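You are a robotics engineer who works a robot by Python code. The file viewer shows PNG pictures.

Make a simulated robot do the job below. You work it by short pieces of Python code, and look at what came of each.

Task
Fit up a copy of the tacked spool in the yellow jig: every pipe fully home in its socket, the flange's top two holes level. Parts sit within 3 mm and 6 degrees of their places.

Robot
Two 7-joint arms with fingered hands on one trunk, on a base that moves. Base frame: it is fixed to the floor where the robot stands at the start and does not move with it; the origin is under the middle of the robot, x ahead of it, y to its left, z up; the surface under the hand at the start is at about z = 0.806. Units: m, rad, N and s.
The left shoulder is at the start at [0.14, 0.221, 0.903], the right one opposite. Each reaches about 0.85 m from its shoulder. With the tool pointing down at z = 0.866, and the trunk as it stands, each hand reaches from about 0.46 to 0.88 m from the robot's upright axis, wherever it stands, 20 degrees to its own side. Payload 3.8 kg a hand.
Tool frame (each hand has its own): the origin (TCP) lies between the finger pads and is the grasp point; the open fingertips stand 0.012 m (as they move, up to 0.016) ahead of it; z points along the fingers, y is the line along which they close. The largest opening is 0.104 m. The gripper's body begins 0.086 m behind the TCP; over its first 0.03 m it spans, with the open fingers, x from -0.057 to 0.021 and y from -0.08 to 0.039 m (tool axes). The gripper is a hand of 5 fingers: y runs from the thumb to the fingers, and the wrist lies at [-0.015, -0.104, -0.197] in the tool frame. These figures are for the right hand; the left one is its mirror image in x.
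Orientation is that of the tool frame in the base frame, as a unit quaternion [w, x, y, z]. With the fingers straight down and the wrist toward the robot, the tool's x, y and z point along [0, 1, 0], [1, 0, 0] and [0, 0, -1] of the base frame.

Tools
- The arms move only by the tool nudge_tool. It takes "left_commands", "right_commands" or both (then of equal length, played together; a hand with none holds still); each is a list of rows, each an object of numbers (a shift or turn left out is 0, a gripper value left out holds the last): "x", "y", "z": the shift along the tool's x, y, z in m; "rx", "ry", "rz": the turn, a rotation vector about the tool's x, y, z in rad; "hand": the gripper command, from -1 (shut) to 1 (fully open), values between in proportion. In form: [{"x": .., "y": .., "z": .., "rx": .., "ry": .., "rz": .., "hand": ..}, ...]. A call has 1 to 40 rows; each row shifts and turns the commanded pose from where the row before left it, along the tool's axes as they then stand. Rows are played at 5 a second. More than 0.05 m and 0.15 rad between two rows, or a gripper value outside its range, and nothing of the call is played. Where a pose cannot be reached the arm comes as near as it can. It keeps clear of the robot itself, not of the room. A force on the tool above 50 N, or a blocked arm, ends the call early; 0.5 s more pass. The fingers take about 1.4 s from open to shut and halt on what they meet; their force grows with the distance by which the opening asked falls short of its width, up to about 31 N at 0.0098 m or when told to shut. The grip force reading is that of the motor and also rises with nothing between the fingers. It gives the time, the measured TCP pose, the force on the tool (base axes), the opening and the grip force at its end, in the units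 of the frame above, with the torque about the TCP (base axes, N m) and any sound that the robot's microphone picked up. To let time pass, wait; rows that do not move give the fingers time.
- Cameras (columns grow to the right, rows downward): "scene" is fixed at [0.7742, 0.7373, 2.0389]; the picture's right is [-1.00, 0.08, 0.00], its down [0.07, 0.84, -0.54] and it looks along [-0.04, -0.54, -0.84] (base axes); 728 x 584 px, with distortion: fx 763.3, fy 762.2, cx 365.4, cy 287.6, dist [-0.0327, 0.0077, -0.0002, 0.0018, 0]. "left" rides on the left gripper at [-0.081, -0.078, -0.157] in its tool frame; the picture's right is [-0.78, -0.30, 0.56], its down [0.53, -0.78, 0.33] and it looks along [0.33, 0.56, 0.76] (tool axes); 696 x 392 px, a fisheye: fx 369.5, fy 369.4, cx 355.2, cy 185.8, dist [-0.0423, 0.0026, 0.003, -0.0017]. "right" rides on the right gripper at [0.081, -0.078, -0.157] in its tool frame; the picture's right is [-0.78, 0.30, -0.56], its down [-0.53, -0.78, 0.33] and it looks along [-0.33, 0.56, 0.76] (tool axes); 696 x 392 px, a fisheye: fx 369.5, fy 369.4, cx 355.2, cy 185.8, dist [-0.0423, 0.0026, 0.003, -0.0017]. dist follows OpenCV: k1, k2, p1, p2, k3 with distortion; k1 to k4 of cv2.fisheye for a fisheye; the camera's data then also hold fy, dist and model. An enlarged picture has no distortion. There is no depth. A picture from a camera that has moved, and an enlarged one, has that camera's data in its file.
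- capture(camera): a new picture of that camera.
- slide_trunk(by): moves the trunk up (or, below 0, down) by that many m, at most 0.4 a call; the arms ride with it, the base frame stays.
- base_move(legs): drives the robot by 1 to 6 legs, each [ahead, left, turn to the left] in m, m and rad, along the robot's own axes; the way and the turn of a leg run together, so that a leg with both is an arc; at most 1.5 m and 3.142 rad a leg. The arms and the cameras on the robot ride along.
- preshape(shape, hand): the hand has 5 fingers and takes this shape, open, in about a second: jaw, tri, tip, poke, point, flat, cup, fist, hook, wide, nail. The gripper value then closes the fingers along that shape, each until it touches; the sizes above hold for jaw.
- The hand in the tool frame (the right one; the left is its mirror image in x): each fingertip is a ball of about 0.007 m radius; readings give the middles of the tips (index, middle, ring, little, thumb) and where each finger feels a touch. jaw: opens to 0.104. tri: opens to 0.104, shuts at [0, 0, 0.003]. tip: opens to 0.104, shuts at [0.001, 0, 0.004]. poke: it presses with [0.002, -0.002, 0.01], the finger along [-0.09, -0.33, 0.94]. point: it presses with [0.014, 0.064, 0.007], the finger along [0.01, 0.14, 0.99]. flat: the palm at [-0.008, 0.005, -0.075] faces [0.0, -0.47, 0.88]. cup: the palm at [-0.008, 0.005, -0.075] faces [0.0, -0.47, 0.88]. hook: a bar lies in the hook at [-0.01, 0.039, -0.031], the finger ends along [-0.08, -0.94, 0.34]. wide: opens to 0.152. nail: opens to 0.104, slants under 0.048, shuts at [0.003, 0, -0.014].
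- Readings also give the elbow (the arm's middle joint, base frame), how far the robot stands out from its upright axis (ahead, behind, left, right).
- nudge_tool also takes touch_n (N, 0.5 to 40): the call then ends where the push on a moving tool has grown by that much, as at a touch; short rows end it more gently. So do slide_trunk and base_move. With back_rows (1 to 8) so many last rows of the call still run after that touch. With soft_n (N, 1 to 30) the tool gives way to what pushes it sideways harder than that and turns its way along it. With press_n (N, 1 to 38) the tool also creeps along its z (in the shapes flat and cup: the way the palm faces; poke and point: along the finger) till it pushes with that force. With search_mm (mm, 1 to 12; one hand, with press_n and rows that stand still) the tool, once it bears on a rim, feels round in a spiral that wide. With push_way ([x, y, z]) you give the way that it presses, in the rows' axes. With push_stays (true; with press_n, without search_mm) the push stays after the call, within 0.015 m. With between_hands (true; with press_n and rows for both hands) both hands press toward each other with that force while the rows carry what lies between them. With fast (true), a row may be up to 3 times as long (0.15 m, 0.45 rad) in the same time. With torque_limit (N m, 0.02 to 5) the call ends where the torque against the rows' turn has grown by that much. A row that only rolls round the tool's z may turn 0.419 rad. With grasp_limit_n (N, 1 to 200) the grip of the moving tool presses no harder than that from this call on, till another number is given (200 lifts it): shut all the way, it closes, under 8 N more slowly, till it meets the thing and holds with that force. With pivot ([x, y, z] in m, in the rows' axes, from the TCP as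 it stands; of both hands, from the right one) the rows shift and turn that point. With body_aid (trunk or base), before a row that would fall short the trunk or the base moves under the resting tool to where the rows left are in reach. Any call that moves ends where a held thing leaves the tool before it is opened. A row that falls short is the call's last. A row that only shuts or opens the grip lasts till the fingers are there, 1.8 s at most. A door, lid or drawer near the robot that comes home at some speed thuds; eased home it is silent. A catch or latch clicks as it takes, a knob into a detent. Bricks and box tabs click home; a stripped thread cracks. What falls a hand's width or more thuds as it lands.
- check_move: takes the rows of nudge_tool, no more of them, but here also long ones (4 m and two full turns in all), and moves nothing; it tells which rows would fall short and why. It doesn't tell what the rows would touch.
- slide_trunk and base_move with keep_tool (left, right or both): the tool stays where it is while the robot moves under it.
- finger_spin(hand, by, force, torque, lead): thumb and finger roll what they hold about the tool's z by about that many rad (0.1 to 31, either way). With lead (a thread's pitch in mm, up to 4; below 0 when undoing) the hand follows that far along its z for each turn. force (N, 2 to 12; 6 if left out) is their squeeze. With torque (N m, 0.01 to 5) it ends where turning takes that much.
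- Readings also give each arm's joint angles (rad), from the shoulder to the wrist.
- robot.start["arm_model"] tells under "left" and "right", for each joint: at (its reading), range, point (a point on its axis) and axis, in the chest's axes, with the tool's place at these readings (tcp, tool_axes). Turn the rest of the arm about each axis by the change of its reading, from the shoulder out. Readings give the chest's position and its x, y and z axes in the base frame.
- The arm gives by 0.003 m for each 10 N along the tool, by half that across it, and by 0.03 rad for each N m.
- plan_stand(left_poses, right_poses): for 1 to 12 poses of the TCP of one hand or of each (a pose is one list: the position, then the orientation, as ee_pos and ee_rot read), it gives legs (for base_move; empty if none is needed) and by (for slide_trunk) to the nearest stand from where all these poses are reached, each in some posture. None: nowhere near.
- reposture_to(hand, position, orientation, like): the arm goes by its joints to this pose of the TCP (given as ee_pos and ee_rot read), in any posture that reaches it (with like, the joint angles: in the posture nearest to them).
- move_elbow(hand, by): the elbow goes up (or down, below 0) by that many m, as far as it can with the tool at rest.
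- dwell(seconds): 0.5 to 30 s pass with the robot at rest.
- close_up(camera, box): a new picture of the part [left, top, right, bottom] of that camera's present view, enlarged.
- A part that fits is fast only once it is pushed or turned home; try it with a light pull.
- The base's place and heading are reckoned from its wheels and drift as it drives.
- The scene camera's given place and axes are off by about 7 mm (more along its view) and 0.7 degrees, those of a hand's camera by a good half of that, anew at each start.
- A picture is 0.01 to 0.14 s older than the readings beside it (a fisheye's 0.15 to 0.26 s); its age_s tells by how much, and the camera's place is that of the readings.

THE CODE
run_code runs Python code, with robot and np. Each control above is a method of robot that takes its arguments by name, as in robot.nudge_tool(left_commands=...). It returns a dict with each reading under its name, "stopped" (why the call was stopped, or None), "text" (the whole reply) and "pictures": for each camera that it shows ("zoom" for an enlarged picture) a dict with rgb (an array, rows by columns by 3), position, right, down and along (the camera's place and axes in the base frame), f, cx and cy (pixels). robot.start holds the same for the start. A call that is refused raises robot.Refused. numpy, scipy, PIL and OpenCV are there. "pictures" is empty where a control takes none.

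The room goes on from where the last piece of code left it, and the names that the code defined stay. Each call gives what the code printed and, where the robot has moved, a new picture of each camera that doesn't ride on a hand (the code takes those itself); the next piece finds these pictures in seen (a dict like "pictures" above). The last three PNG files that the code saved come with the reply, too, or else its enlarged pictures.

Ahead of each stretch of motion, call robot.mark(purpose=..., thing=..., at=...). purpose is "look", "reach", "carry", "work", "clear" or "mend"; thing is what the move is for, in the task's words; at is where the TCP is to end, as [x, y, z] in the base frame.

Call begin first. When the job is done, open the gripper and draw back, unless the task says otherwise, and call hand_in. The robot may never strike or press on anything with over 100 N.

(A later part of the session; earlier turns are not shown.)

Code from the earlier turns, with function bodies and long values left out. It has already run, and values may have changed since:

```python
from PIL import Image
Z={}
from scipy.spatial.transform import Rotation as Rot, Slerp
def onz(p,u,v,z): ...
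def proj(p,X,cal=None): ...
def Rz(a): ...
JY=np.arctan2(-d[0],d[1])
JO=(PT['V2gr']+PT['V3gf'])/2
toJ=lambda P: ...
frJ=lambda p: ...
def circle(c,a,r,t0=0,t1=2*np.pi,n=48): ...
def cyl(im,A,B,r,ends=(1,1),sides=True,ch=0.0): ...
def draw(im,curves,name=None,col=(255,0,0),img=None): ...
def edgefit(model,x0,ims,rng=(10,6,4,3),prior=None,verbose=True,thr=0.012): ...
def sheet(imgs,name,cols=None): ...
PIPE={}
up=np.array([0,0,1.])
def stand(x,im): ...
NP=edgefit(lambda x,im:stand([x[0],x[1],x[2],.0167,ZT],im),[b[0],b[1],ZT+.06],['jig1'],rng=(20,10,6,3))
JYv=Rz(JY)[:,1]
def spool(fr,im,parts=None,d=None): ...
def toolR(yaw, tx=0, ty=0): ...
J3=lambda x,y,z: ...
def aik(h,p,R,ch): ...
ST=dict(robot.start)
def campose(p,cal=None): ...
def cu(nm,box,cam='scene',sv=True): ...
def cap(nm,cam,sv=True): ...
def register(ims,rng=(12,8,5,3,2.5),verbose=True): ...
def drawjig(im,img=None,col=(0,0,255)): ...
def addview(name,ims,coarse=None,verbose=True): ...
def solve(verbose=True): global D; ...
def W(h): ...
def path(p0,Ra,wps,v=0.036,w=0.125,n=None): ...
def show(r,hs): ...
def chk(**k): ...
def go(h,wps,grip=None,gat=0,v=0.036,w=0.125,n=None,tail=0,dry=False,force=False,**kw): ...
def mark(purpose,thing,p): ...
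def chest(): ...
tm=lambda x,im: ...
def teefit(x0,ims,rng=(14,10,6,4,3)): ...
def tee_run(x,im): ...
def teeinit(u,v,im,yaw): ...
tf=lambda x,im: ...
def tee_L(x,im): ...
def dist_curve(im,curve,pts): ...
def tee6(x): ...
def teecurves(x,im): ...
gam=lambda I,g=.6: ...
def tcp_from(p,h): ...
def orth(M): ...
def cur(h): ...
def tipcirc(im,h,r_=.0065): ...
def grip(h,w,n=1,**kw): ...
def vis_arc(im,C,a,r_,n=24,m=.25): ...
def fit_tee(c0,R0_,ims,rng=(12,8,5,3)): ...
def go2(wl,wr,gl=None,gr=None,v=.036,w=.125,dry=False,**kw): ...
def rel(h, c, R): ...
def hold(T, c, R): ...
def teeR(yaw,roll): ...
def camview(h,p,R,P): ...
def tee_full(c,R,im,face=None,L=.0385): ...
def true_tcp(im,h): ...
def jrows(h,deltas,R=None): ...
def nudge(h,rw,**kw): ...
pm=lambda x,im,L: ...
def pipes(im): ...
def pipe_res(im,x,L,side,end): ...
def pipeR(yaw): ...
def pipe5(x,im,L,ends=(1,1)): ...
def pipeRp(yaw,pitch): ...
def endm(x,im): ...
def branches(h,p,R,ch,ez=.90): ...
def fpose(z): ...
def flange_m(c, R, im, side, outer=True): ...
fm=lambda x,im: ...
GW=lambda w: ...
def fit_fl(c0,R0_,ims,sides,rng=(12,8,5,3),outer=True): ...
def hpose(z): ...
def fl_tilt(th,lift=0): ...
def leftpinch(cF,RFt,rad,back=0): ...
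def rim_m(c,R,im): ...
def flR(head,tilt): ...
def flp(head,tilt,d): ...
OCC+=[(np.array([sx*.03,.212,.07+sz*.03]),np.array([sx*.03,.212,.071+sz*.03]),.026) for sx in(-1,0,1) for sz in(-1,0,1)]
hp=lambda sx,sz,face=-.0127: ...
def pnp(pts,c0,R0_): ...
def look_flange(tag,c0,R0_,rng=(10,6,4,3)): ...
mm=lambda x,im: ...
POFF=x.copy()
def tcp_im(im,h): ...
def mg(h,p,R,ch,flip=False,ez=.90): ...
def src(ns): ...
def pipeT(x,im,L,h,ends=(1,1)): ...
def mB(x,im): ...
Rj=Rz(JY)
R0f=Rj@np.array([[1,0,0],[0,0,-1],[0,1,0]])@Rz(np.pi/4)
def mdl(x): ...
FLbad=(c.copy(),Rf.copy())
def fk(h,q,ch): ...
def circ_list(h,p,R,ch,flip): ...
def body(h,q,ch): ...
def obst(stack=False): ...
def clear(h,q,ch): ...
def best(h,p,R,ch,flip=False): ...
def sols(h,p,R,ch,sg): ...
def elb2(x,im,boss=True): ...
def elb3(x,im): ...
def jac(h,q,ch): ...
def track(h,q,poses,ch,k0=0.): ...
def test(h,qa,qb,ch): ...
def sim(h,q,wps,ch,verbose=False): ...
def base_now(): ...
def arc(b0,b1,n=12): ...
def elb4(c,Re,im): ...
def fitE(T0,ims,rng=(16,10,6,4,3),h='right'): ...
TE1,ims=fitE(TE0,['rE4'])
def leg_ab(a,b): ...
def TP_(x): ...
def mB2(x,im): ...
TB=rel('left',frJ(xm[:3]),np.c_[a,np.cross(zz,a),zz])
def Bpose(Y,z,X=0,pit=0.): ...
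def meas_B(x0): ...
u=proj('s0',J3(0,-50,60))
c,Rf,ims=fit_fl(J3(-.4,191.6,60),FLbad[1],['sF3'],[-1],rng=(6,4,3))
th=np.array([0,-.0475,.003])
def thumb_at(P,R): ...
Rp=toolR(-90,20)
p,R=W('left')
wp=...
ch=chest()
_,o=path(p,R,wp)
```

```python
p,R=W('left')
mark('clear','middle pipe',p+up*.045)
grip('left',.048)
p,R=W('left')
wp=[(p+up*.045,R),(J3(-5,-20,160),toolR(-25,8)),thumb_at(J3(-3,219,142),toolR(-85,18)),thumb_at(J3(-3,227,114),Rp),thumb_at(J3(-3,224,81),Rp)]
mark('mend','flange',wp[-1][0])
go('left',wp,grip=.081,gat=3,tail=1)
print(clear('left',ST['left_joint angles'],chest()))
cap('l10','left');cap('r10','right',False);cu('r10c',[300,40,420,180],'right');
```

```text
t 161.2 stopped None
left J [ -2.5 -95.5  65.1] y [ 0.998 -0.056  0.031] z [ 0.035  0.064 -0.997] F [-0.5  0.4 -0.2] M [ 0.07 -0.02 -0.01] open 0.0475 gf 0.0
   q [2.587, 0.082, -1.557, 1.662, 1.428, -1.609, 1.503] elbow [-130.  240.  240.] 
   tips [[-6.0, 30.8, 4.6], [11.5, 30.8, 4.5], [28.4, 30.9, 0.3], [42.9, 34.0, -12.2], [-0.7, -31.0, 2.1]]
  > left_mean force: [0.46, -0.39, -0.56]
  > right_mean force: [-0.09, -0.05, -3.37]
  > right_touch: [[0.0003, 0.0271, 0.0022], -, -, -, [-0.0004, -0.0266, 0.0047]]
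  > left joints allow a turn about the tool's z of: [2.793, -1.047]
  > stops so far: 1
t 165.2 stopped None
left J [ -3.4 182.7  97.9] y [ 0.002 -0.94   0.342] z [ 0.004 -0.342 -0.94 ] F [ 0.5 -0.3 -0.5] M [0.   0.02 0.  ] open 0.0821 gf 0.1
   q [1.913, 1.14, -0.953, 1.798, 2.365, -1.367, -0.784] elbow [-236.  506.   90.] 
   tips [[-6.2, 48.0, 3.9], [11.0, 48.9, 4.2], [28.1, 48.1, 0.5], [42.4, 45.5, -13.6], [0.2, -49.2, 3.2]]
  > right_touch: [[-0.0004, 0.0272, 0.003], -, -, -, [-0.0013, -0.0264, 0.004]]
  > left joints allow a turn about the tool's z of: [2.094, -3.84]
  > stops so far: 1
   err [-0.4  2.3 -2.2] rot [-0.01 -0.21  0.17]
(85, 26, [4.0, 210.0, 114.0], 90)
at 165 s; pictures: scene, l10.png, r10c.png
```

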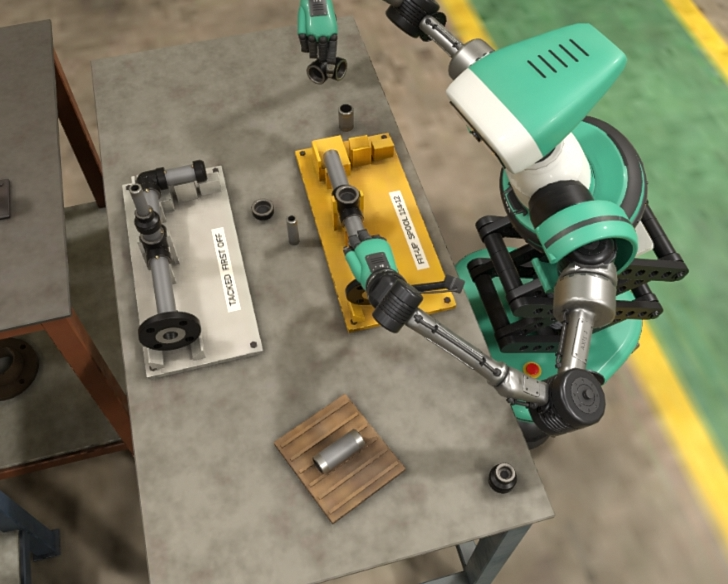

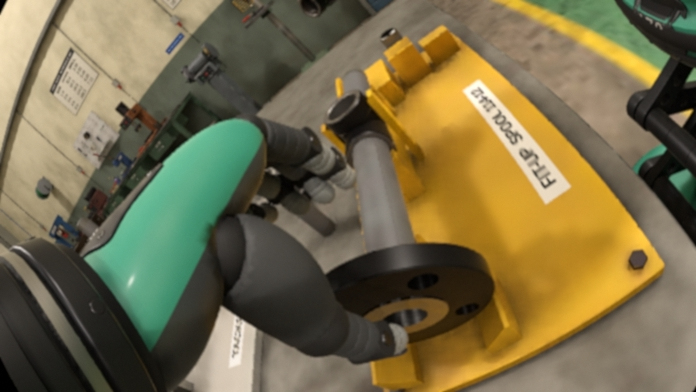

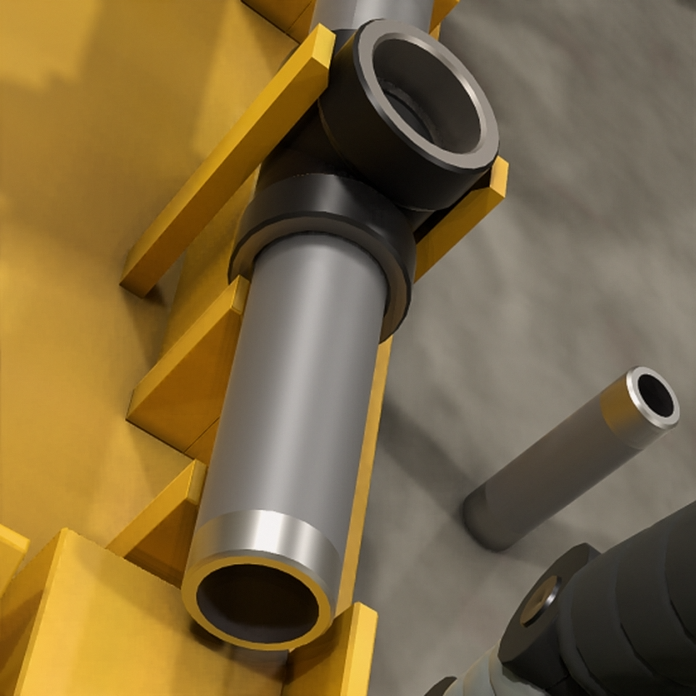

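```python
cap('l10','left',False);cu('l10a',[400,20,680,300],'left',sv=False);cu('l10b',[320,210,530,392],'left',sv=False)
addview('L10',['l10a','l10b'],'l10');solve(False)
c,Rf,ims=fit_fl(J3(-.4,191.6,60),FLbad[1],['l10b'],[-1],rng=(12,8,5,3));print(toJ(c)*1e3,(Rj.T@Rf).round(3))
p,R=W('left');print('thumb',toJ(p+R@np.array(ST['left_fingertips'][4]))*1e3)
Image.fromarray(draw('l10b',tipcirc('l10b','left'),img=ims[0],col=(0,255,0))).save('a.png')
```

```text
['l10a', 'l10b'] n 437 med 0.53 shift mm [ 0.7  1.1 -1.6] rot deg [-0.43  0.17  0.04]
  edgefit n 179 med 0.43 inl 0.79
[ -0.8413 192.9868  62.3918] [[ 0.707 -0.704 -0.065]
 [ 0.045  0.137 -0.99 ]
 [ 0.706  0.697  0.129]]
thumb [ -3.3623 228.6232  77.8047]
at 165 s; pictures: a.png
```

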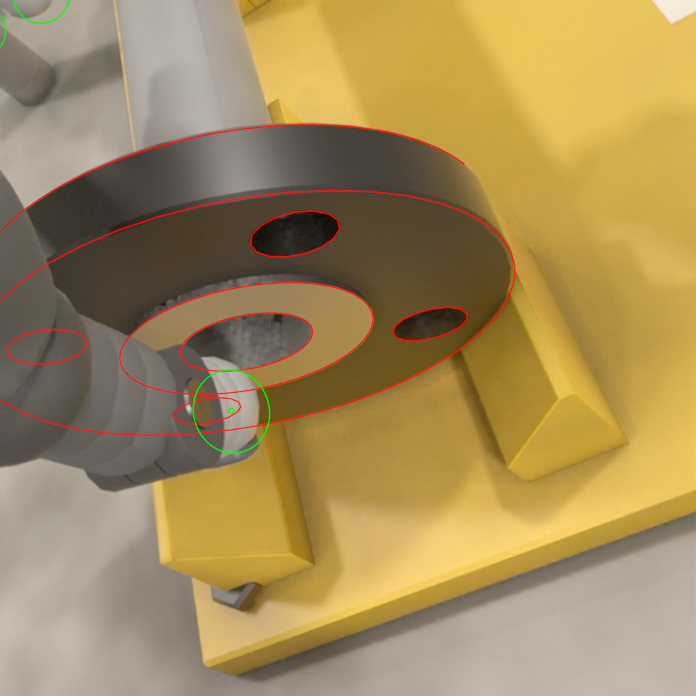

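```python
mark('mend','flange',thumb_at(J3(-3,204,80),Rp)[0])
r=nudge('left',jrows('left',[(.5,-5,1.5),(.5,-5,1)]+[(0,-2.5,0)]*8),touch_n=15)
p,R=W('left');print('thumb',toJ(p+R@np.array(ST['left_fingertips'][4]))*1e3)
cu('l10a',[400,20,680,300],'left',sv=False);cu('l10b',[320,210,530,392],'left',sv=False)
register(['l10a','l10b'],rng=(6,4,3))
c,Rf,ims=fit_fl(J3(0,184,60),R0f,['l10b'],[-1],rng=(12,8,5,3));print(toJ(c)*1e3,(Rj.T@Rf).round(3))
cu('r10c',[320,0,420,100],'right',sv=False)
sheet([draw('l10b',tipcirc('l10b','left'),img=ims[0],col=(0,255,0)),gam(Z['r10c']['rgb'])],'a.png')
```

```text
t 167.7 stopped None
left J [ -3.1 156.  101.1] y [ 0.004 -0.941  0.339] z [ 0.004 -0.339 -0.941] F [0.4 4.4 1.4] M [0.18 0.03 0.03] open 0.0837 gf 0.1
   q [1.953, 1.079, -0.99, 1.813, 2.328, -1.321, -0.723] elbow [-223.  495.   94.] 
   tips [[-6.2, 48.0, 3.9], [11.0, 48.9, 4.2], [28.1, 48.1, 0.5], [42.4, 44.3, -13.3], [0.6, -51.6, 3.2]]
  > left_touch: [-, -, -, -, [0.0, -0.0475, 0.0052]]
  > right_touch: [[0.0002, 0.026, 0.0032], -, -, -, [-0.0009, -0.0266, 0.0043]]
  > left joints allow a turn about the tool's z of: [2.094, -3.84]
  > stops so far: 1
thumb [ -2.6932 203.431   80.6449]
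['l10a', 'l10b'] n 407 med 0.7 shift mm [ 0.1  1.1 -2.7] rot deg [-0.13 -0.19  0.1 ]
  edgefit n 180 med 0.41 inl 0.82
[ -0.7472 185.5315  60.6575] [[ 0.703 -0.711 -0.005]
 [-0.015 -0.008 -1.   ]
 [ 0.711  0.703 -0.017]]
at 168 s; pictures: scene, a.png
```

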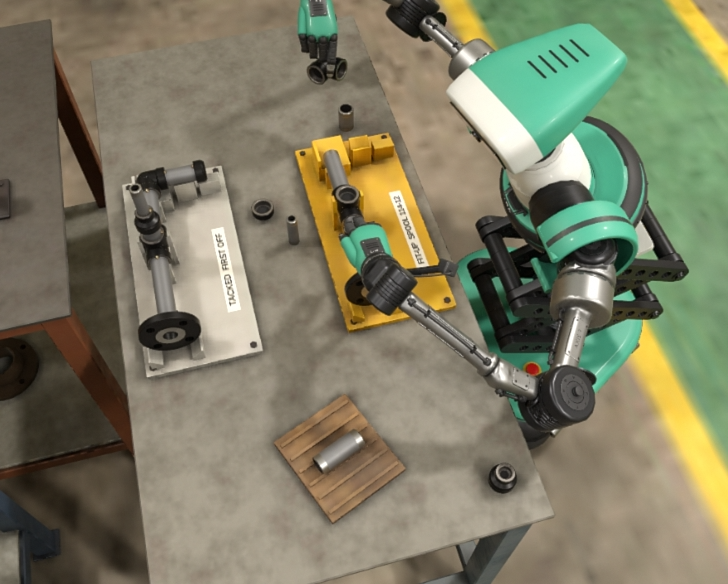

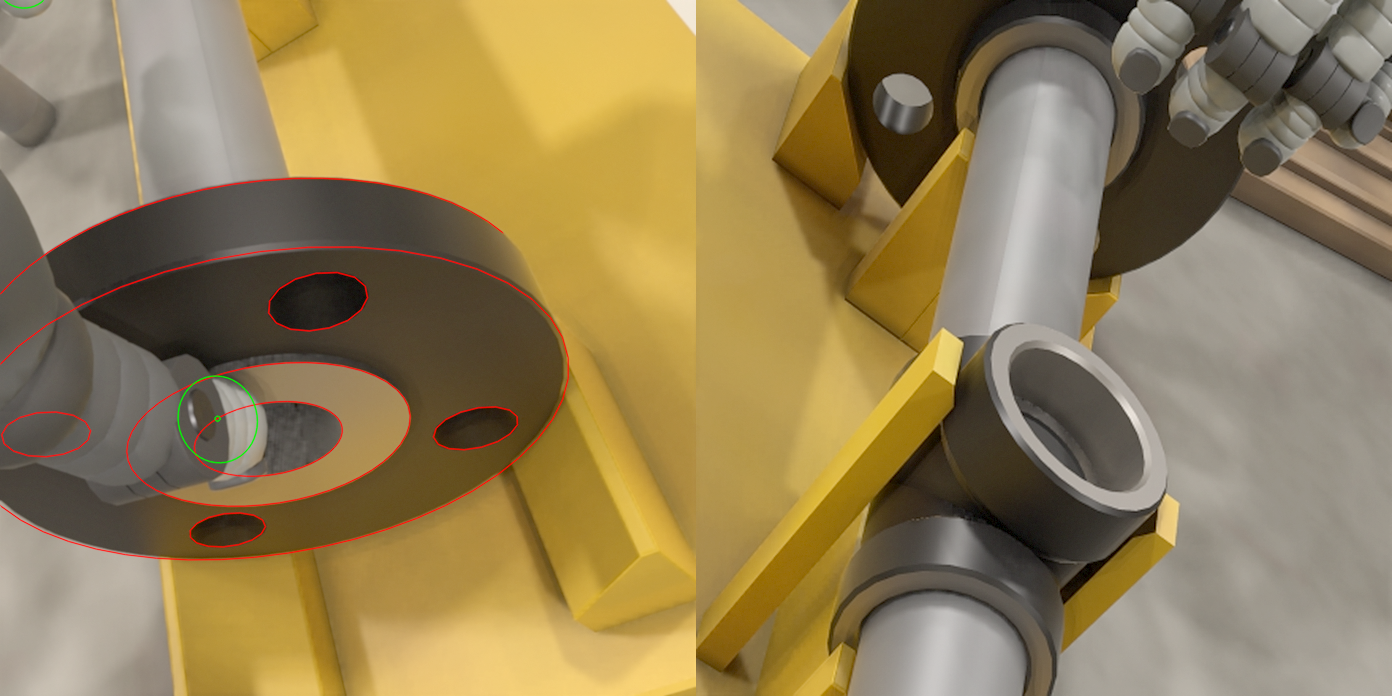

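```python
r=nudge('left',jrows('left',[(0,-1.5,0)]*5),touch_n=10)
p,R=W('left');print('thumb',toJ(p+R@np.array(ST['left_fingertips'][4]))*1e3)
cu('l10a',[400,20,680,300],'left',sv=False);cu('l10b',[320,210,530,392],'left',sv=False)
register(['l10a','l10b'],rng=(6,4,3))
c,Rf,ims=fit_fl(J3(0,184,60),R0f,['l10b'],[-1],rng=(12,8,5,3));print(toJ(c)*1e3,(Rj.T@Rf).round(3))
cu('r10c',[320,0,420,100],'right',sv=False)
sheet([draw('l10b',tipcirc('l10b','left'),img=ims[0],col=(0,255,0)),gam(Z['r10c']['rgb'])],'a.png')
```

```text
t 169.2 stopped None
left J [ -1.9 150.7 100.6] y [ 0.005 -0.943  0.334] z [ 0.004 -0.334 -0.943] F [-1.6 12.6  1.6] M [0.29 0.03 0.02] open 0.0836 gf 0.0
   q [1.958, 1.065, -0.991, 1.813, 2.314, -1.318, -0.707] elbow [-214.  495.   94.] 
   tips [[-6.2, 48.0, 3.9], [11.0, 48.9, 4.2], [28.1, 48.1, 0.5], [41.8, 46.8, -13.4], [1.0, -53.9, 2.0]]
  > left_touch: [-, -, -, -, [-0.0001, -0.0503, 0.0039]]
  > right_touch: [[0.0005, 0.0269, 0.0032], -, -, -, [-0.002, -0.0263, 0.0035]]
  > left joints allow a turn about the tool's z of: [2.094, -3.84]
  > stops so far: 1
thumb [ -1.2204 200.8267  80.6984]
['l10a', 'l10b'] n 407 med 0.64 shift mm [-1.3  1.7 -1.2] rot deg [-0.05 -0.22  0.09]
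  edgefit n 192 med 0.4 inl 0.8
[ -0.5548 184.7813  61.2699] [[ 0.703 -0.711  0.001]
 [-0.014 -0.016 -1.   ]
 [ 0.711  0.703 -0.021]]
at 169 s; pictures: scene, a.png
```

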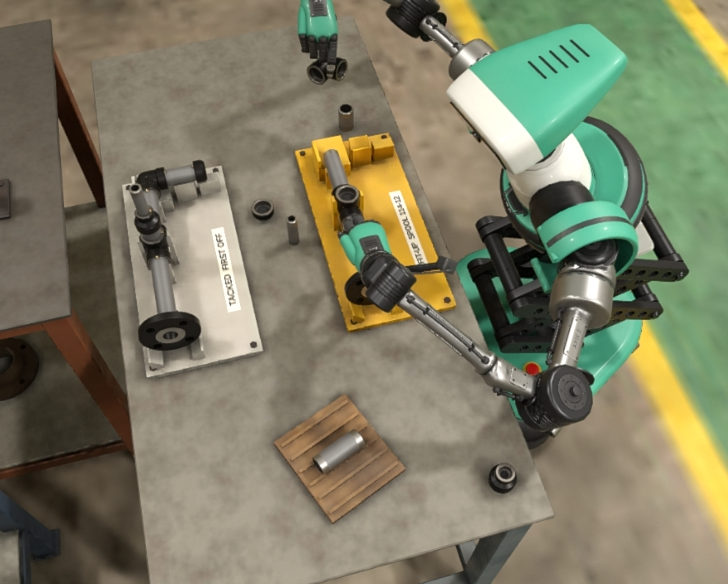

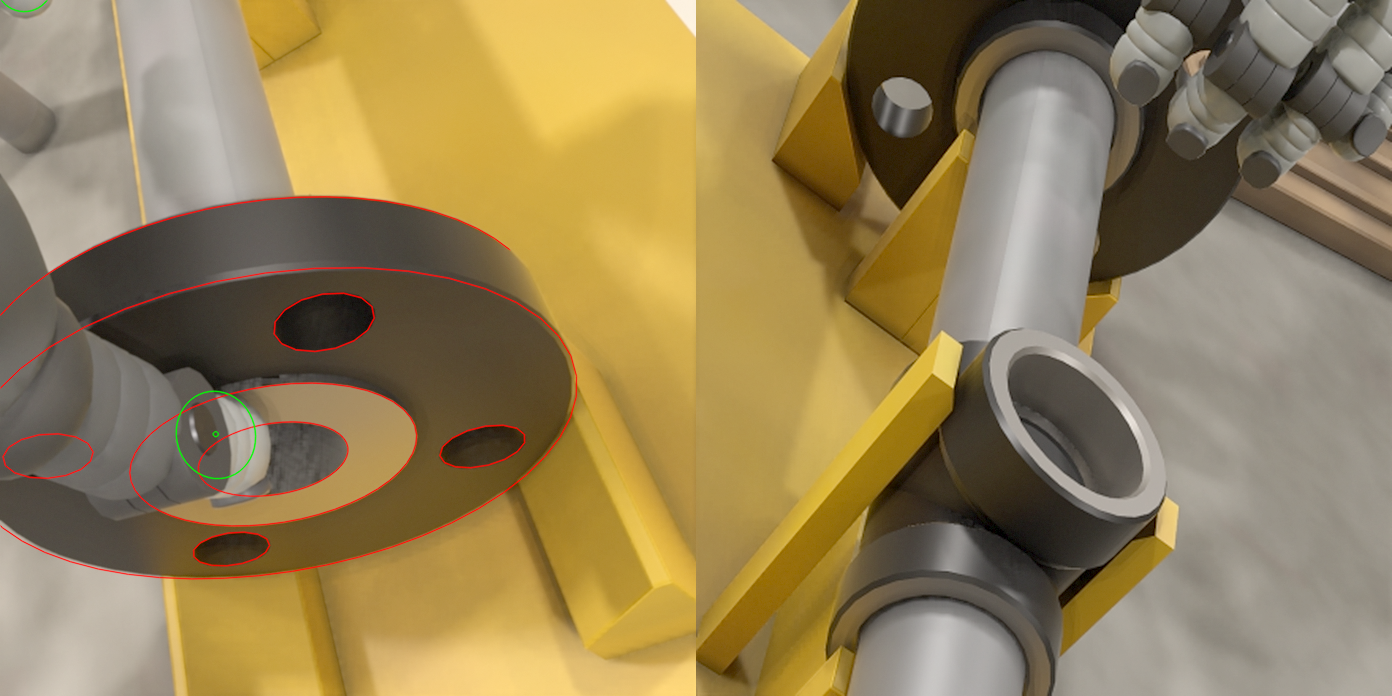

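```python
p,R=W('right');c=p+R@TE1[0];cap('r11','right',False);u=proj('r11',c+.008*R[:,1]);cu('rE5',[u[0]-110,u[1]-110,u[0]+110,u[1]+110],'right',sv=False)
u=proj('s0',c+.008*R[:,1]);cu('sE5',[u[0]-30,u[1]-25,u[0]+30,u[1]+25],sv=False)
TE2,ims=fitE(TE1,['rE5'],rng=(10,6,4,3));print(TE2[0]*1e3,TE2[1].round(3))
cc,Re=p+R@TE2[0],R@TE2[1]
sheet([ims[0],gam(draw('sE5',elb4(cc,Re,'sE5')))],'a.png')
cu('r11a',[150,90,330,270],'right',sv=False);cu('r11b',[200,0,400,180],'right',sv=False);cu('r11c',[300,70,400,180],'right',sv=False);cu('r11n',[180,235,270,315],'right',sv=False)
OCC.append((np.array([0,-.04,.06]),np.array([0,-.135,.06]),.019))
addview('R11',['r11a','r11b'],'r11');solve(False)
for k in('r11c','r11n'): Z[k]['true']=Z['r11a']['true']
def endB(x,im):
    c=frJ(x[:3]);return cyl(im,c,c+JYv*.09,.0167,ends=(1,0),ch=.0008)+[circle(c,JYv,.0133),vis_arc(im,c+JYv*.013,JYv,.0167)]
u=proj('s0',J3(0,-130,60));cu('sB',[u[0]-25,u[1]-20,u[0]+25,u[1]+30],sv=False)
xe_=edgefit(endB,[0,-.141,.06],['r11c'],rng=(10,6,4,3),prior=lambda x:[(x[2]-.06)/.0003]);print(xe_*1e3)
xn=edgefit(stand,[*NP[:2],JO[2]+.043,.0167,JO[2]-.012],['r11n'],rng=(25,14,8,5,3),prior=lambda x:[(x[3]-.0167)/.0001,(x[2]-x[4]-.055)/.0003,(x[4]-JO[2]+.0115)/.0007]);print(toJ([*xn[:3]])*1e3)
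sheet([draw('r11c',endB(xe_,'r11c')),draw('r11n',stand(xn,'r11n'))],'b.png')
```

```text
edgefit n 223 med 0.43 inl 0.82
[ 1.9 -0.3  0.1] [-0.1  1.8  1.6]
[-4.4891 -7.5038  4.7969] [[-0.634  0.772 -0.041]
 [ 0.773  0.635  0.014]
 [ 0.037 -0.023 -0.999]]
['r11a', 'r11b'] n 1013 med 0.58 shift mm [-0.4 -1.5 -0.9] rot deg [0.2  0.1  0.02]
  edgefit n 135 med 0.28 inl 0.81
[  -0.0621 -140.7382   59.8452]
  edgefit n 85 med 0.55 inl 0.8
[ -59.8843 -266.8161   -1.3815]
at 169 s; pictures: a.png, b.png
```

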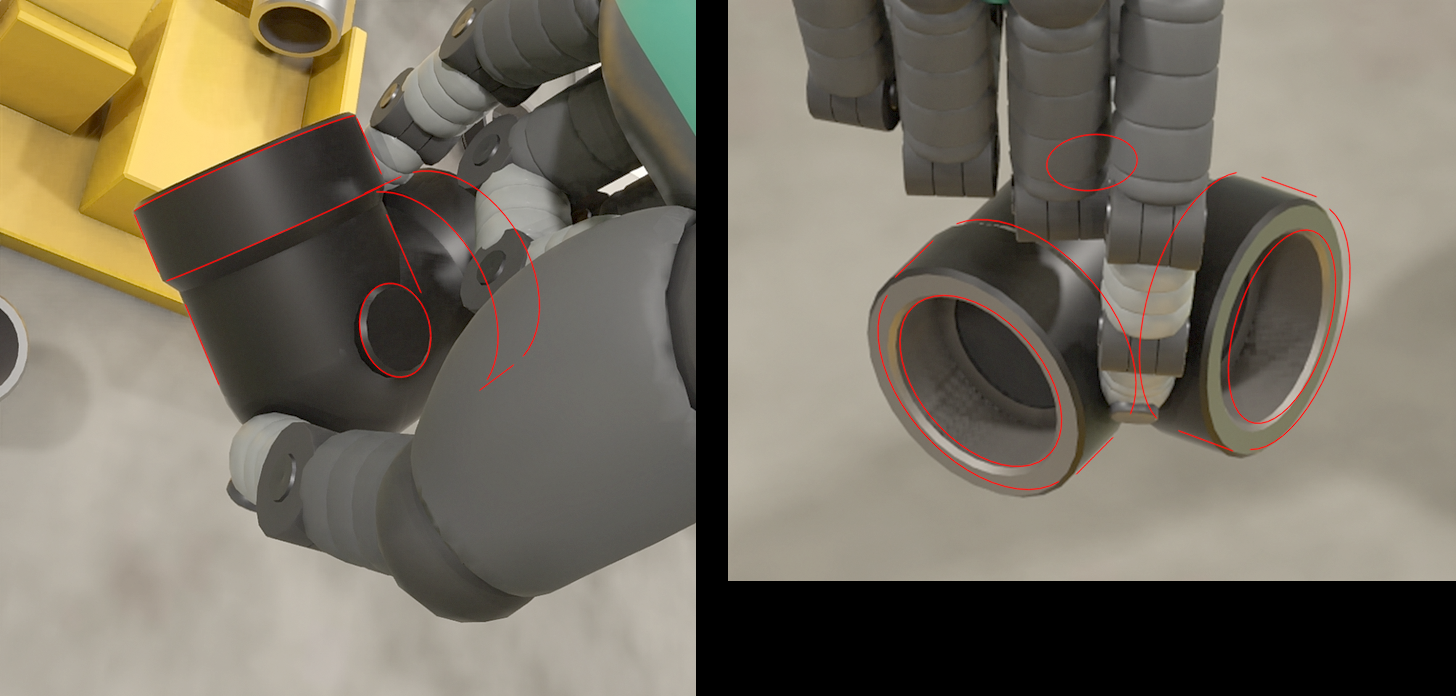

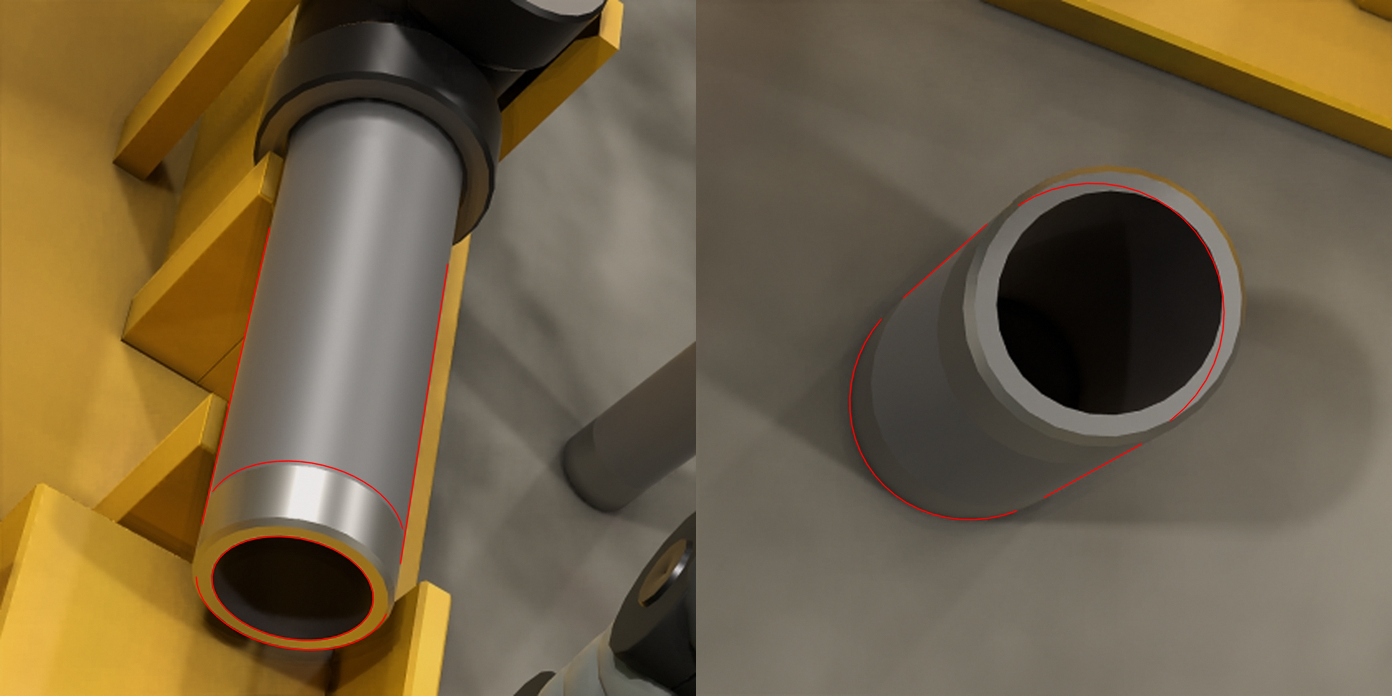

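```python
def fitE2(T0,hand_ims,other,rng=(10,6,4,3)):
    p,R=W('right')
    def cr(x): return p+R@(T0[0]+x[:3]),R@Rot.from_rotvec(x[3:6]).as_matrix()@T0[1]
    def m(x,im):
        c,Re=cr(x)
        if im in hand_ims:
            o=elb4(c,Re,im);k=len(o);o=[o_ for i,o_ in enumerate(o) if i>=4 or i==3]
            o[0]=o[0][:];return o+cyl(im,c,c+Re[:,1]*.02,.0207,ends=(0,0))[:2]
        c=c+x[6:9];out=[];oc,_=campose(Z[im])
        for k in(0,1):
            a=Re[:,k];F=c+a*.0385
            if (oc-F)@a>.02: out+=[circle(F,a,.0219),circle(F,a,.018)]
        return out
    x=edgefit(m,np.zeros(9)+1e-5,hand_ims+other,rng=rng,prior=lambda x:np.r_[x[:3]/.002,x[3:6]/.08,x[6:]/.003])
    c,Re=cr(x);print((x[:3]*1e3).round(1),np.degrees(x[3:6]).round(1),(x[6:]*1e3).round(1))
    return rel('right',c,Re),[gam(draw(im,m(x,im))) for im in hand_ims+other]
TE3,ims=fitE2(TE2,['rE5'],['sE5'],rng=(16,10,6,4,3));sheet(ims,'a.png');print(TE3[0]*1e3,TE3[1].round(3))
def Epose(X,Y,z,T=None): return hold(T or TE3,J3(X,Y,z),Rz(JY+np.pi/2))
pp,RR=Epose(-2,-187,72);print(toJ(pp)*1e3,(Rj.T@RR).round(3))
ch=chest();wr=[Epose(-8,-230,112),Epose(-2.5,-190,73)]
sim('right',ST['right_joint angles'],wr+[Epose(0,-186,60),Epose(0,-165,60)],ch,True)
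go('right',wr+[Epose(0,-186,60),Epose(0,-165,60)],dry=True)
circ_list('right',*W('right'),ch,False)
```

```text
edgefit n 387 med 0.31 inl 0.89
[ 0.1  0.1 -0. ] [-0.9 -0.1 -0.6] [1.7 6.8 4.5]
[-4.3495 -7.4079  4.7543] [[-0.625  0.779 -0.038]
 [ 0.78   0.626 -0.002]
 [ 0.023 -0.031 -0.999]]
[ -10.1717 -184.0492   76.5732] [[-0.779 -0.626  0.031]
 [-0.625  0.78   0.023]
 [-0.038 -0.002 -0.999]]
marg 0.01(J6) clear (94, 26, [0.0, -190.0, 78.0]) tb 146 err 2 q [2.51, 0.92, -1.72, 1.55, -0.63, 1.74, 1.66] el [-209.0, -405.0, 181.0]
CHECK 14 every row is in reach
d 0.489
   [-361. -353.  337.] 0.01 [ 0.48  2.56 -0.11  1.53  0.16  1.54  1.57]
   [-362. -392.  305.] 0.2 [ 0.48  2.37  0.07  1.53 -0.04  1.53  1.74]
   [-355. -424.  267.] 0.38 [ 0.43  2.18  0.29  1.53 -0.25  1.56  1.91]
   [-305. -461.  169.] 0.17 [ 2.8   1.27 -1.72  1.53 -0.69  1.74  2.27]
   [-274. -458.  130.] 0.15 [ 2.2   1.23 -0.97  1.53 -0.86  1.86  2.39]
   [-240. -443.   96.] 0.01 [ 1.89  1.08 -0.5   1.53 -1.02  2.    2.5 ]
at 169 s; pictures: scene, a.png
```

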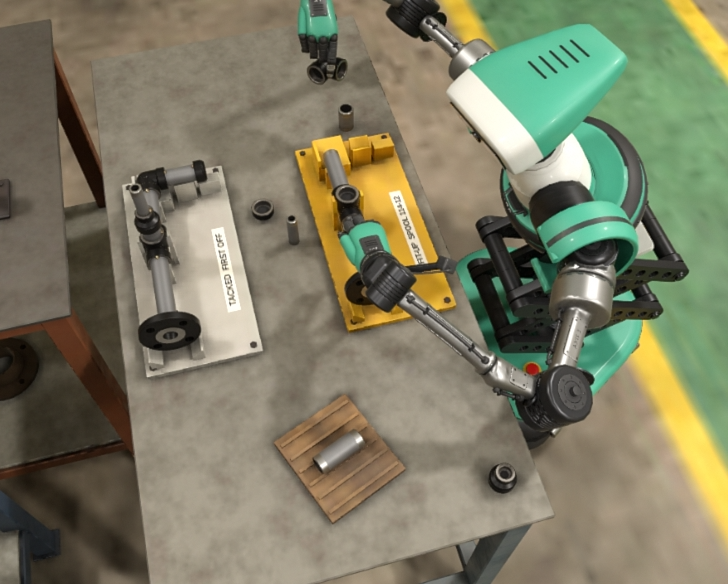

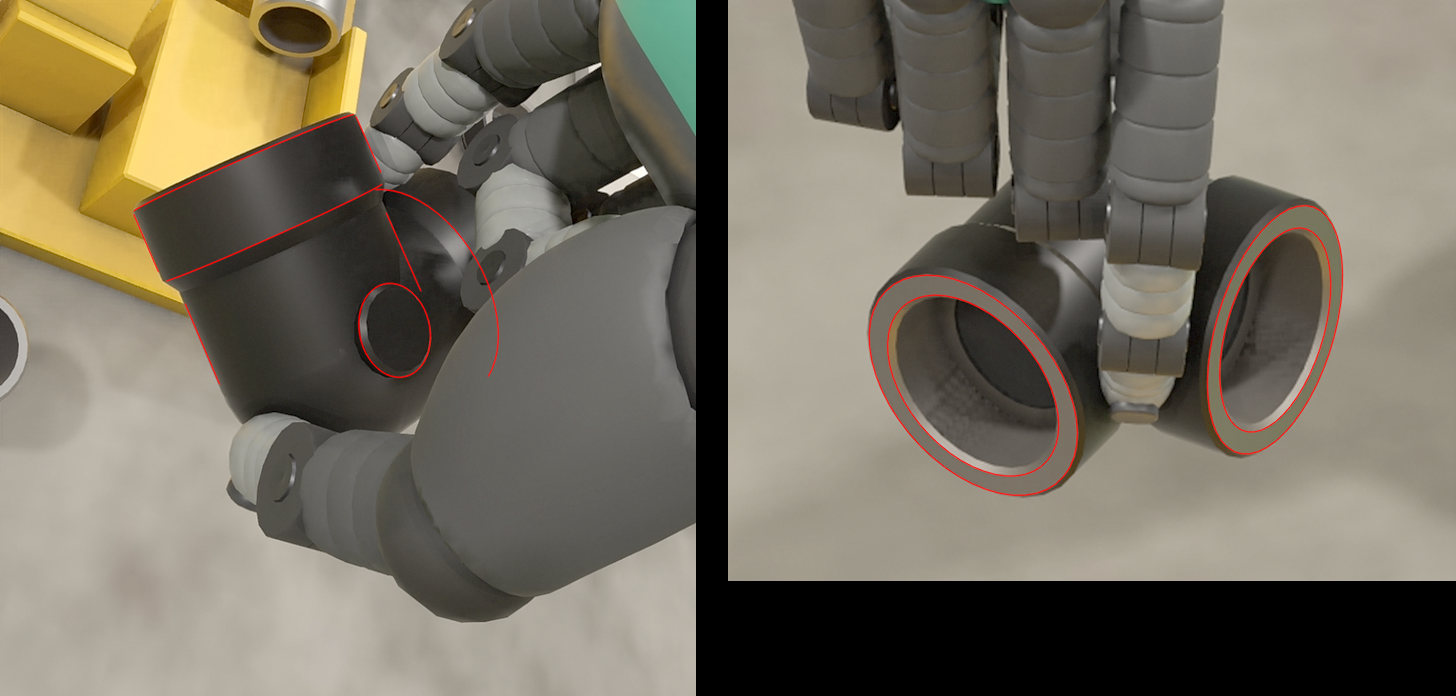

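```python
u=proj('s0',J3(136,466,16.5));cu('sC',[u[0]-45,u[1]-36,u[0]+45,u[1]+36],sv=False)
xc=edgefit(lambda x,im:pm(x,im,.085),np.r_[PIPE['short_'][:4]],['sC'],rng=(8,5,3),prior=lambda x:[(x[2]-.827)/.0001]);print(toJ(xc[:3]+POFF)*1e3,np.degrees(xc[3]-JY))
draw('sC',pm(xc,'sC',.085),'a.png')
PC=xc[:3]+POFF;yC=np.degrees(xc[3]-JY)
pl,Rl=W('left')
wl=[(pl+JYv*.014+up*.004,Rl),(pl+JYv*.03+up*.06,Rl),(J3(60,300,150),toolR(-78,8)),(PC+up*.075,toolR(yC-90,2))]
sim('left',ST['left_joint angles'],wl+[(PC+up*.003,toolR(yC-90,0))],ch,True)
for w1 in((J3(-25,-250,110),toolR(100,6)),(J3(-22,-240,100),toolR(110,8)),(J3(-22,-240,100),toolR(110,14))):
    wr=[w1,Epose(-2.5,-190,72)];sim('right',ST['right_joint angles'],wr+[Epose(0,-186,60),Epose(0,-165,60)],ch,True)
for pp,RR in path(pl,Rl,wl)[1]: print((toJ(pp+RR@th)*1e3).round(),(toJ(pp+RR@np.array([.011,.047,.004]))*1e3).round())
```

```text
edgefit n 87 med 0.48 inl 0.92
[136.2496 463.4128  17.6454] 21.9782141348735
marg 0.10(J6) clear (69, 26, [4.0, 210.0, 114.0]) tb 51 err 0 q [2.11, 0.94, -1.14, 0.75, 1.88, -1.75, -1.24] el [-187.0, 470.0, 117.0]
marg 0.01(J6) clear (94, 26, [0.0, -190.0, 78.0]) tb 34 err 0 q [2.0, 0.85, -1.01, 1.55, -0.91, 1.95, 1.88] el [-178.0, -394.0, 100.0]
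marg 0.01(J6) clear (94, 26, [0.0, -190.0, 78.0]) tb 34 err 0 q [2.0, 0.85, -1.01, 1.55, -0.91, 1.95, 1.88] el [-178.0, -394.0, 100.0]
marg 0.01(J6) clear (94, 26, [0.0, -190.0, 78.0]) tb 35 err 0 q [2.0, 0.85, -1.02, 1.55, -0.91, 1.95, 1.88] el [-178.0, -394.0, 101.0]
[ -2. 194.  82.] [  9. 105. 112.]
[ -2. 209.  86.] [  9. 119. 117.]
[ -3. 217. 120.] [  9. 128. 150.]
[ -1. 227. 142.] [ 10. 138. 172.]
[  8. 251. 142.] [ 22. 161. 169.]
[ 23. 285. 142.] [ 43. 194. 164.]
[ 39. 320. 142.] [ 66. 230. 157.]
[ 53. 352. 140.] [ 84. 263. 151.]
[ 66. 382. 135.] [100. 293. 144.]
[ 78. 411. 128.] [116. 324. 134.]
[ 90. 440. 118.] [131. 354. 123.]
[102. 468. 107.] [145. 384. 110.]
[113. 494.  95.] [158. 410.  97.]
[119. 507.  88.] [164. 424.  90.]
at 169 s; pictures: a.png
```

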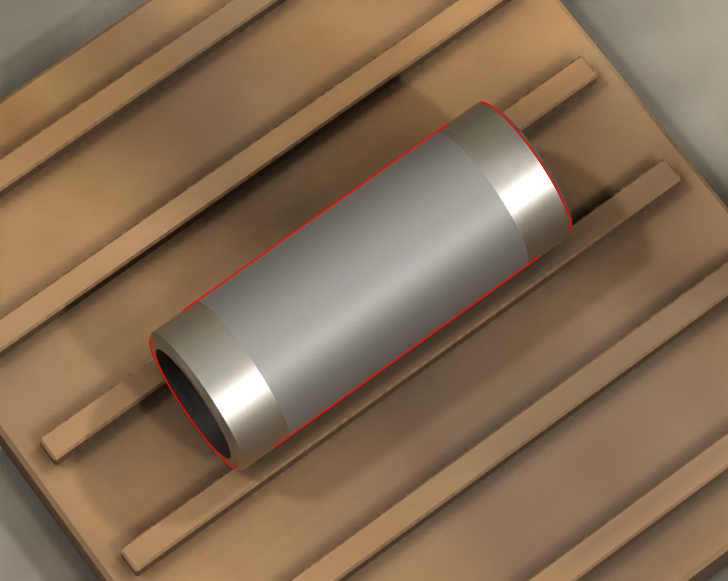

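```python
r_,d=aik('right',*W('right'),ch);Q,M,E=r_;Ej=(E-JO)@Rj
wr=[Epose(-14,-238,108),Epose(-2.5,-190,72)]
for i in np.where((Q[:,5]>0)&(Q[:,2]<-.3)&(M>0)&(Q[:,0]>1))[0][:4]:
    print((Ej[i]*1e3).round(),Q[i].round(2),sim('right',Q[i],wr+[Epose(0,-186,60),Epose(0,-165,60)],ch)[1])
```

```text
[-305. -461.  169.] [ 2.8   1.27 -1.72  1.53 -0.69  1.74  2.27] marg 0.01(J6) clear (94, 26, [0.0, -190.0, 78.0]) tb 154 err 0 q [2.51, 0.92, -1.72, 1.55, -0.63, 1.74, 1.66] el [-209.0, -405.0, 181.0]
[-295. -461.  156.] [ 2.58  1.27 -1.45  1.53 -0.74  1.78  2.31] marg 0.01(J6) clear (94, 26, [0.0, -190.0, 78.0]) tb 153 err 1 q [2.51, 0.92, -1.71, 1.55, -0.64, 1.74, 1.66] el [-209.0, -405.0, 180.0]
[-285. -460.  143.] [ 2.38  1.26 -1.2   1.53 -0.8   1.82  2.35] marg 0.01(J6) clear (94, 26, [0.0, -190.0, 78.0]) tb 153 err 2 q [2.51, 0.92, -1.71, 1.55, -0.64, 1.74, 1.66] el [-209.0, -405.0, 180.0]
[-274. -458.  130.] [ 2.2   1.23 -0.97  1.53 -0.86  1.86  2.39] marg 0.01(J6) clear (94, 26, [0.0, -190.0, 78.0]) tb 145 err 2 q [2.51, 0.92, -1.71, 1.55, -0.64, 1.74, 1.66] el [-209.0, -405.0, 180.0]
at 169 s; pictures: none, as the robot has not moved
```

```python
wr=[(Epose(-16,-240,104)[0],toolR(120,0)),Epose(-2.5,-190,72)]
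sim('right',ST['right_joint angles'],wr+[Epose(0,-186,60),Epose(0,-165,60)],ch,True)
mark('carry','elbow',Epose(0,-165,60)[0])
r=go2(wl,wr)
if r is not None:
    print(clear('left',ST['left_joint angles'],chest()),clear('right',ST['right_joint angles'],chest()))
```

```text
marg 0.01(J6) clear (94, 26, [0.0, -190.0, 78.0]) tb 57 err 0 q [2.14, 0.89, -1.21, 1.55, -0.83, 1.88, 1.81] el [-188.0, -402.0, 124.0]
t 173.0 stopped None
left J [137.9 458.9  89.6] y [ 0.371 -0.927  0.046] z [ 0.014 -0.044 -0.999] F [-0.6  0.4 -0.5] M [ 0.   -0.03  0.  ] open 0.0829 gf 0.1
   q [2.306, 0.796, -1.175, 0.485, 1.857, -1.88, -1.276] elbow [-166.  438.  159.] 
   tips [[-6.2, 48.0, 3.9], [11.0, 48.9, 4.2], [28.1, 48.1, 0.5], [42.3, 46.9, -14.0], [-0.4, -48.6, 2.6]]
right J [ -10.7 -189.7   75.5] y [-0.626  0.78   0.001] z [ 0.032  0.027 -0.999] F [-0.8  0.2 -3.8] M [-0.02  0.02  0.  ] open 0.0396 gf 31.1
   q [2.168, 0.93, -1.203, 1.529, -0.81, 1.941, 1.787] elbow [-195. -412.  125.] 
   tips [[0.3, 29.6, 4.0], [-9.4, -2.0, -59.3], [-24.9, -4.2, -65.6], [-36.6, -6.6, -71.2], [-1.1, -31.8, 3.4]]
  > right_touch: [[0.0, 0.0267, 0.0037], -, -, -, [-0.0022, -0.0274, 0.0034]]
  > left joints allow a turn about the tool's z of: [0.0, -3.316]
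  > right joints allow a turn about the tool's z of: [1.222, -0.873]
  > stops so far: 1
(129, 13, [-116.0, 574.0, 30.0], 94) (110, 26, [0.0, -190.0, 78.0], 60)
at 173 s; pictures: scene
```

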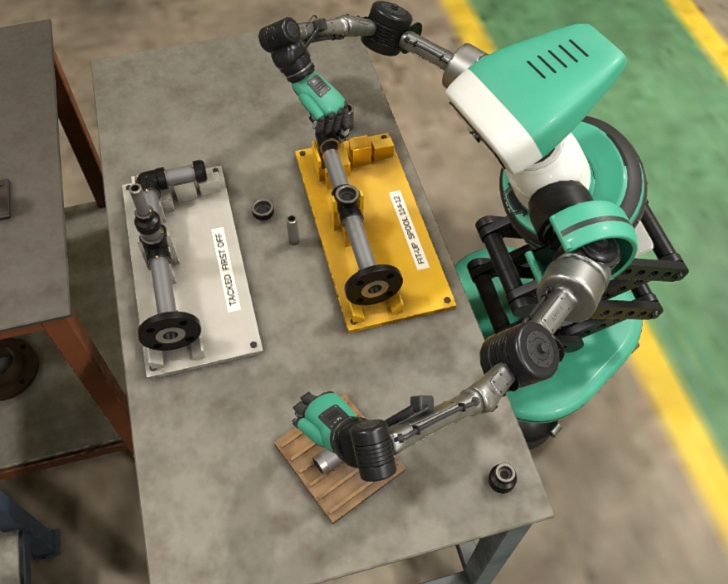

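```python
cap('r12','right');p,R=W('right');c=p+R@TE3[0]
u=proj('r12',c+.008*R[:,1]);cu('rE6',[u[0]-110,u[1]-110,u[0]+110,u[1]+110],'right',sv=False)
u=proj('s0',J3(-5,-160,65));cu('sE6',[u[0]-35,u[1]-28,u[0]+35,u[1]+28],sv=False)
cu('r12a',[130,20,370,260],'right',sv=False)
sheet([drawjig('r12a'),gam(draw('sE6',elb4(c,R@TE3[1],'sE6')))],'a.png');print(toJ(c)*1e3)
```

```text
[  -2.5033 -192.6253   70.8819]
at 173 s; pictures: r12.png, a.png
```

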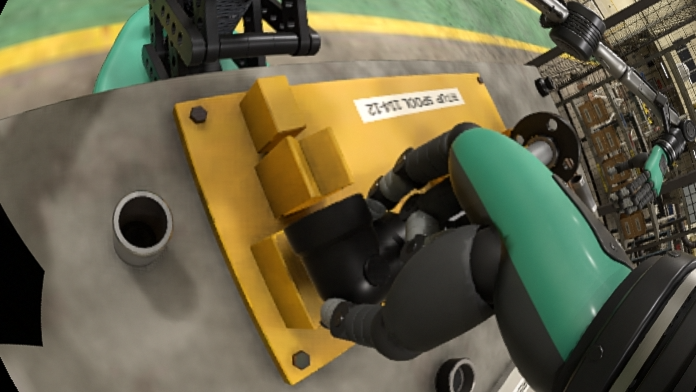

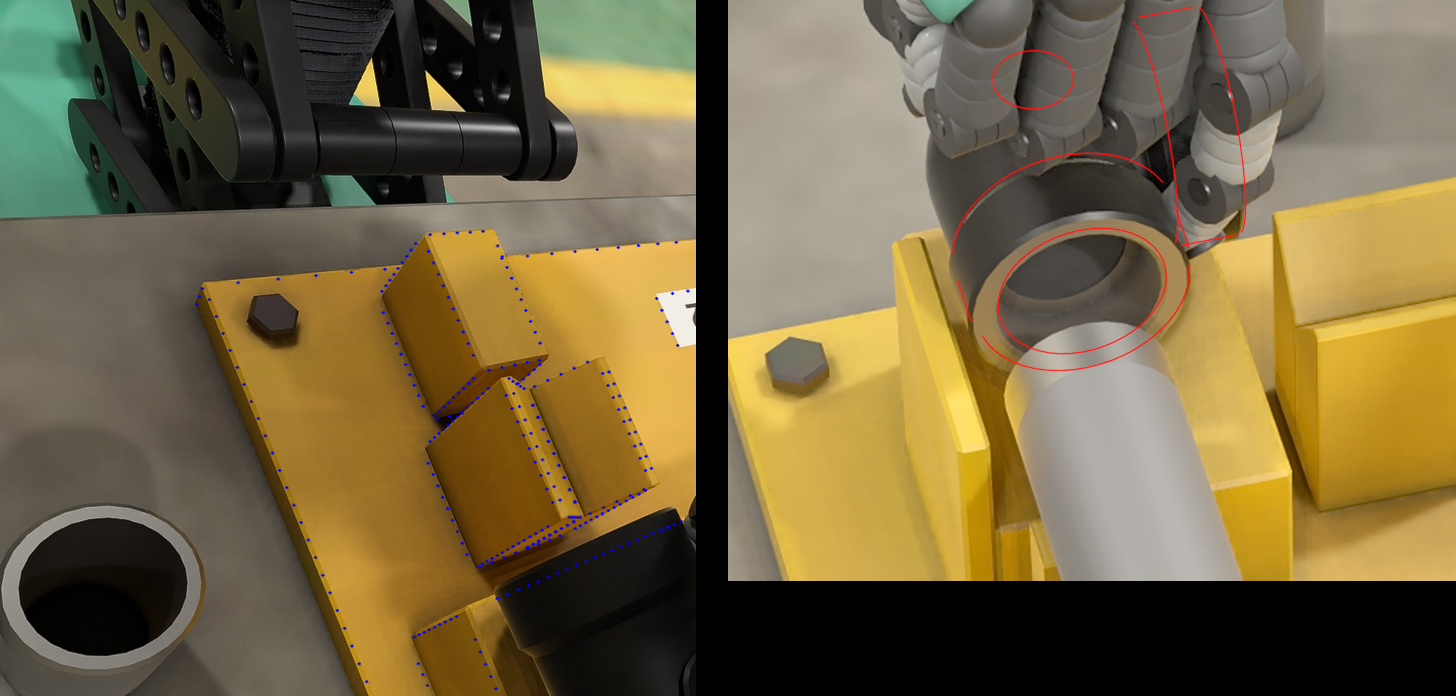

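```python
cu('r12a',[165,60,365,260],'right',sv=False);cu('r12b',[200,215,380,392],'right',sv=False);cu('r12c',[330,55,510,160],'right',sv=False);cu('r12n',[100,180,190,280],'right',sv=False)
n0=len(OCC);OCC.extend([(toJ(c),toJ(c)+[-.03,0,0],.027),(toJ(c),toJ(c)+[0,.03,0],.027),(toJ(c)+[.012,-.02,0],toJ(c)+[.03,-.04,.04],.016)])
addview('R12',['r12a','r12b','r12c'],'r12');del OCC[n0:];solve(False)
for k in('rE6','r12n'): Z[k]['true']=Z['r12a']['true']
def fitEw(c0,R0_,ims,rng=(10,6,4,3)):
    def cr(x): return c0+x[:3],Rot.from_rotvec(x[3:6]).as_matrix()@R0_
    def m(x,im):
        c,Re=cr(x)
        if Z[im]['cam']=='right':
            o=elb4(c,Re,im);o=[o_ for i,o_ in enumerate(o) if i>=4]
            return o+cyl(im,c,c+Re[:,1]*.02,.0207,ends=(0,0))[:2]
        a=Re[:,0];F=c+a*.0385
        return [circle(F,a,.0219),circle(F,a,.018)]
    x=edgefit(m,np.zeros(6)+1e-5,ims,rng=rng,prior=lambda x:np.r_[x[:3]/.002,x[3:6]/.05])
    c,Re=cr(x);print('elbow',(toJ(c)*1e3).round(1),'rot',np.degrees(Rot.from_matrix(Rj.T@Re@Rz(-np.pi/2)).as_rotvec()).round(1))
    return c,Re,[gam(draw(im,m(x,im))) for im in ims]
p,R=W('right');c=p+R@TE3[0];print(toJ(c)*1e3,toJ(true_tcp('r12a','right')[0])*1e3,toJ(p)*1e3)
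c1,Re1,ims=fitEw(c,R@TE3[1],['rE6'])
c2,Re2,ims=fitEw(c,R@TE3[1],['rE6','sE6']);sheet(ims,'a.png')
def vpipe(x,im,r=.0167,ri=.0133,L=.055):
    c=frJ(x[:3]);return cyl(im,c-up*L,c,r,ends=(0,1),ch=.0008)+[circle(c,up,ri)]
u=proj('s0',J3(-65,-275,20));cu('sN',[u[0]-22,u[1]-20,u[0]+22,u[1]+20],sv=False)
t0=toJ(onz('r12',142,220,JO[2]+.044));print(t0*1e3)
xn=edgefit(vpipe,t0,['r12n'],rng=(14,8,5,3));print(xn*1e3)
xn2=edgefit(vpipe,xn,['r12n','sN'],rng=(14,8,5,3));print(xn2*1e3)
sheet([draw('r12n',vpipe(xn2,'r12n')),draw('sN',vpipe(xn2,'sN'))],'b.png')
```

```text
['r12a', 'r12b', 'r12c'] n 404 med 0.55 shift mm [ 0.1 -0.7 -0.1] rot deg [-0.01  0.2  -0.01]
[  -2.4085 -192.6591   70.8515] [ -10.7574 -190.0797   75.4183] [ -10.5882 -189.7318   75.4256]
  edgefit n 178 med 0.57 inl 0.81
elbow [  -2.1 -192.8   70.7] rot [-0.7 -0.2  1.1]
  edgefit n 258 med 0.66 inl 0.77
elbow [  -1.8 -192.5   70. ] rot [-1.2 -0.5  0.5]
[ -68.8593 -278.515    44.    ]
  edgefit n 112 med 0.54 inl 0.8
[ -68.6215 -278.6779   42.5342]
  edgefit n 152 med 0.74 inl 0.71
[ -68.7166 -278.6224   42.0501]
at 173 s; pictures: a.png, b.png
```

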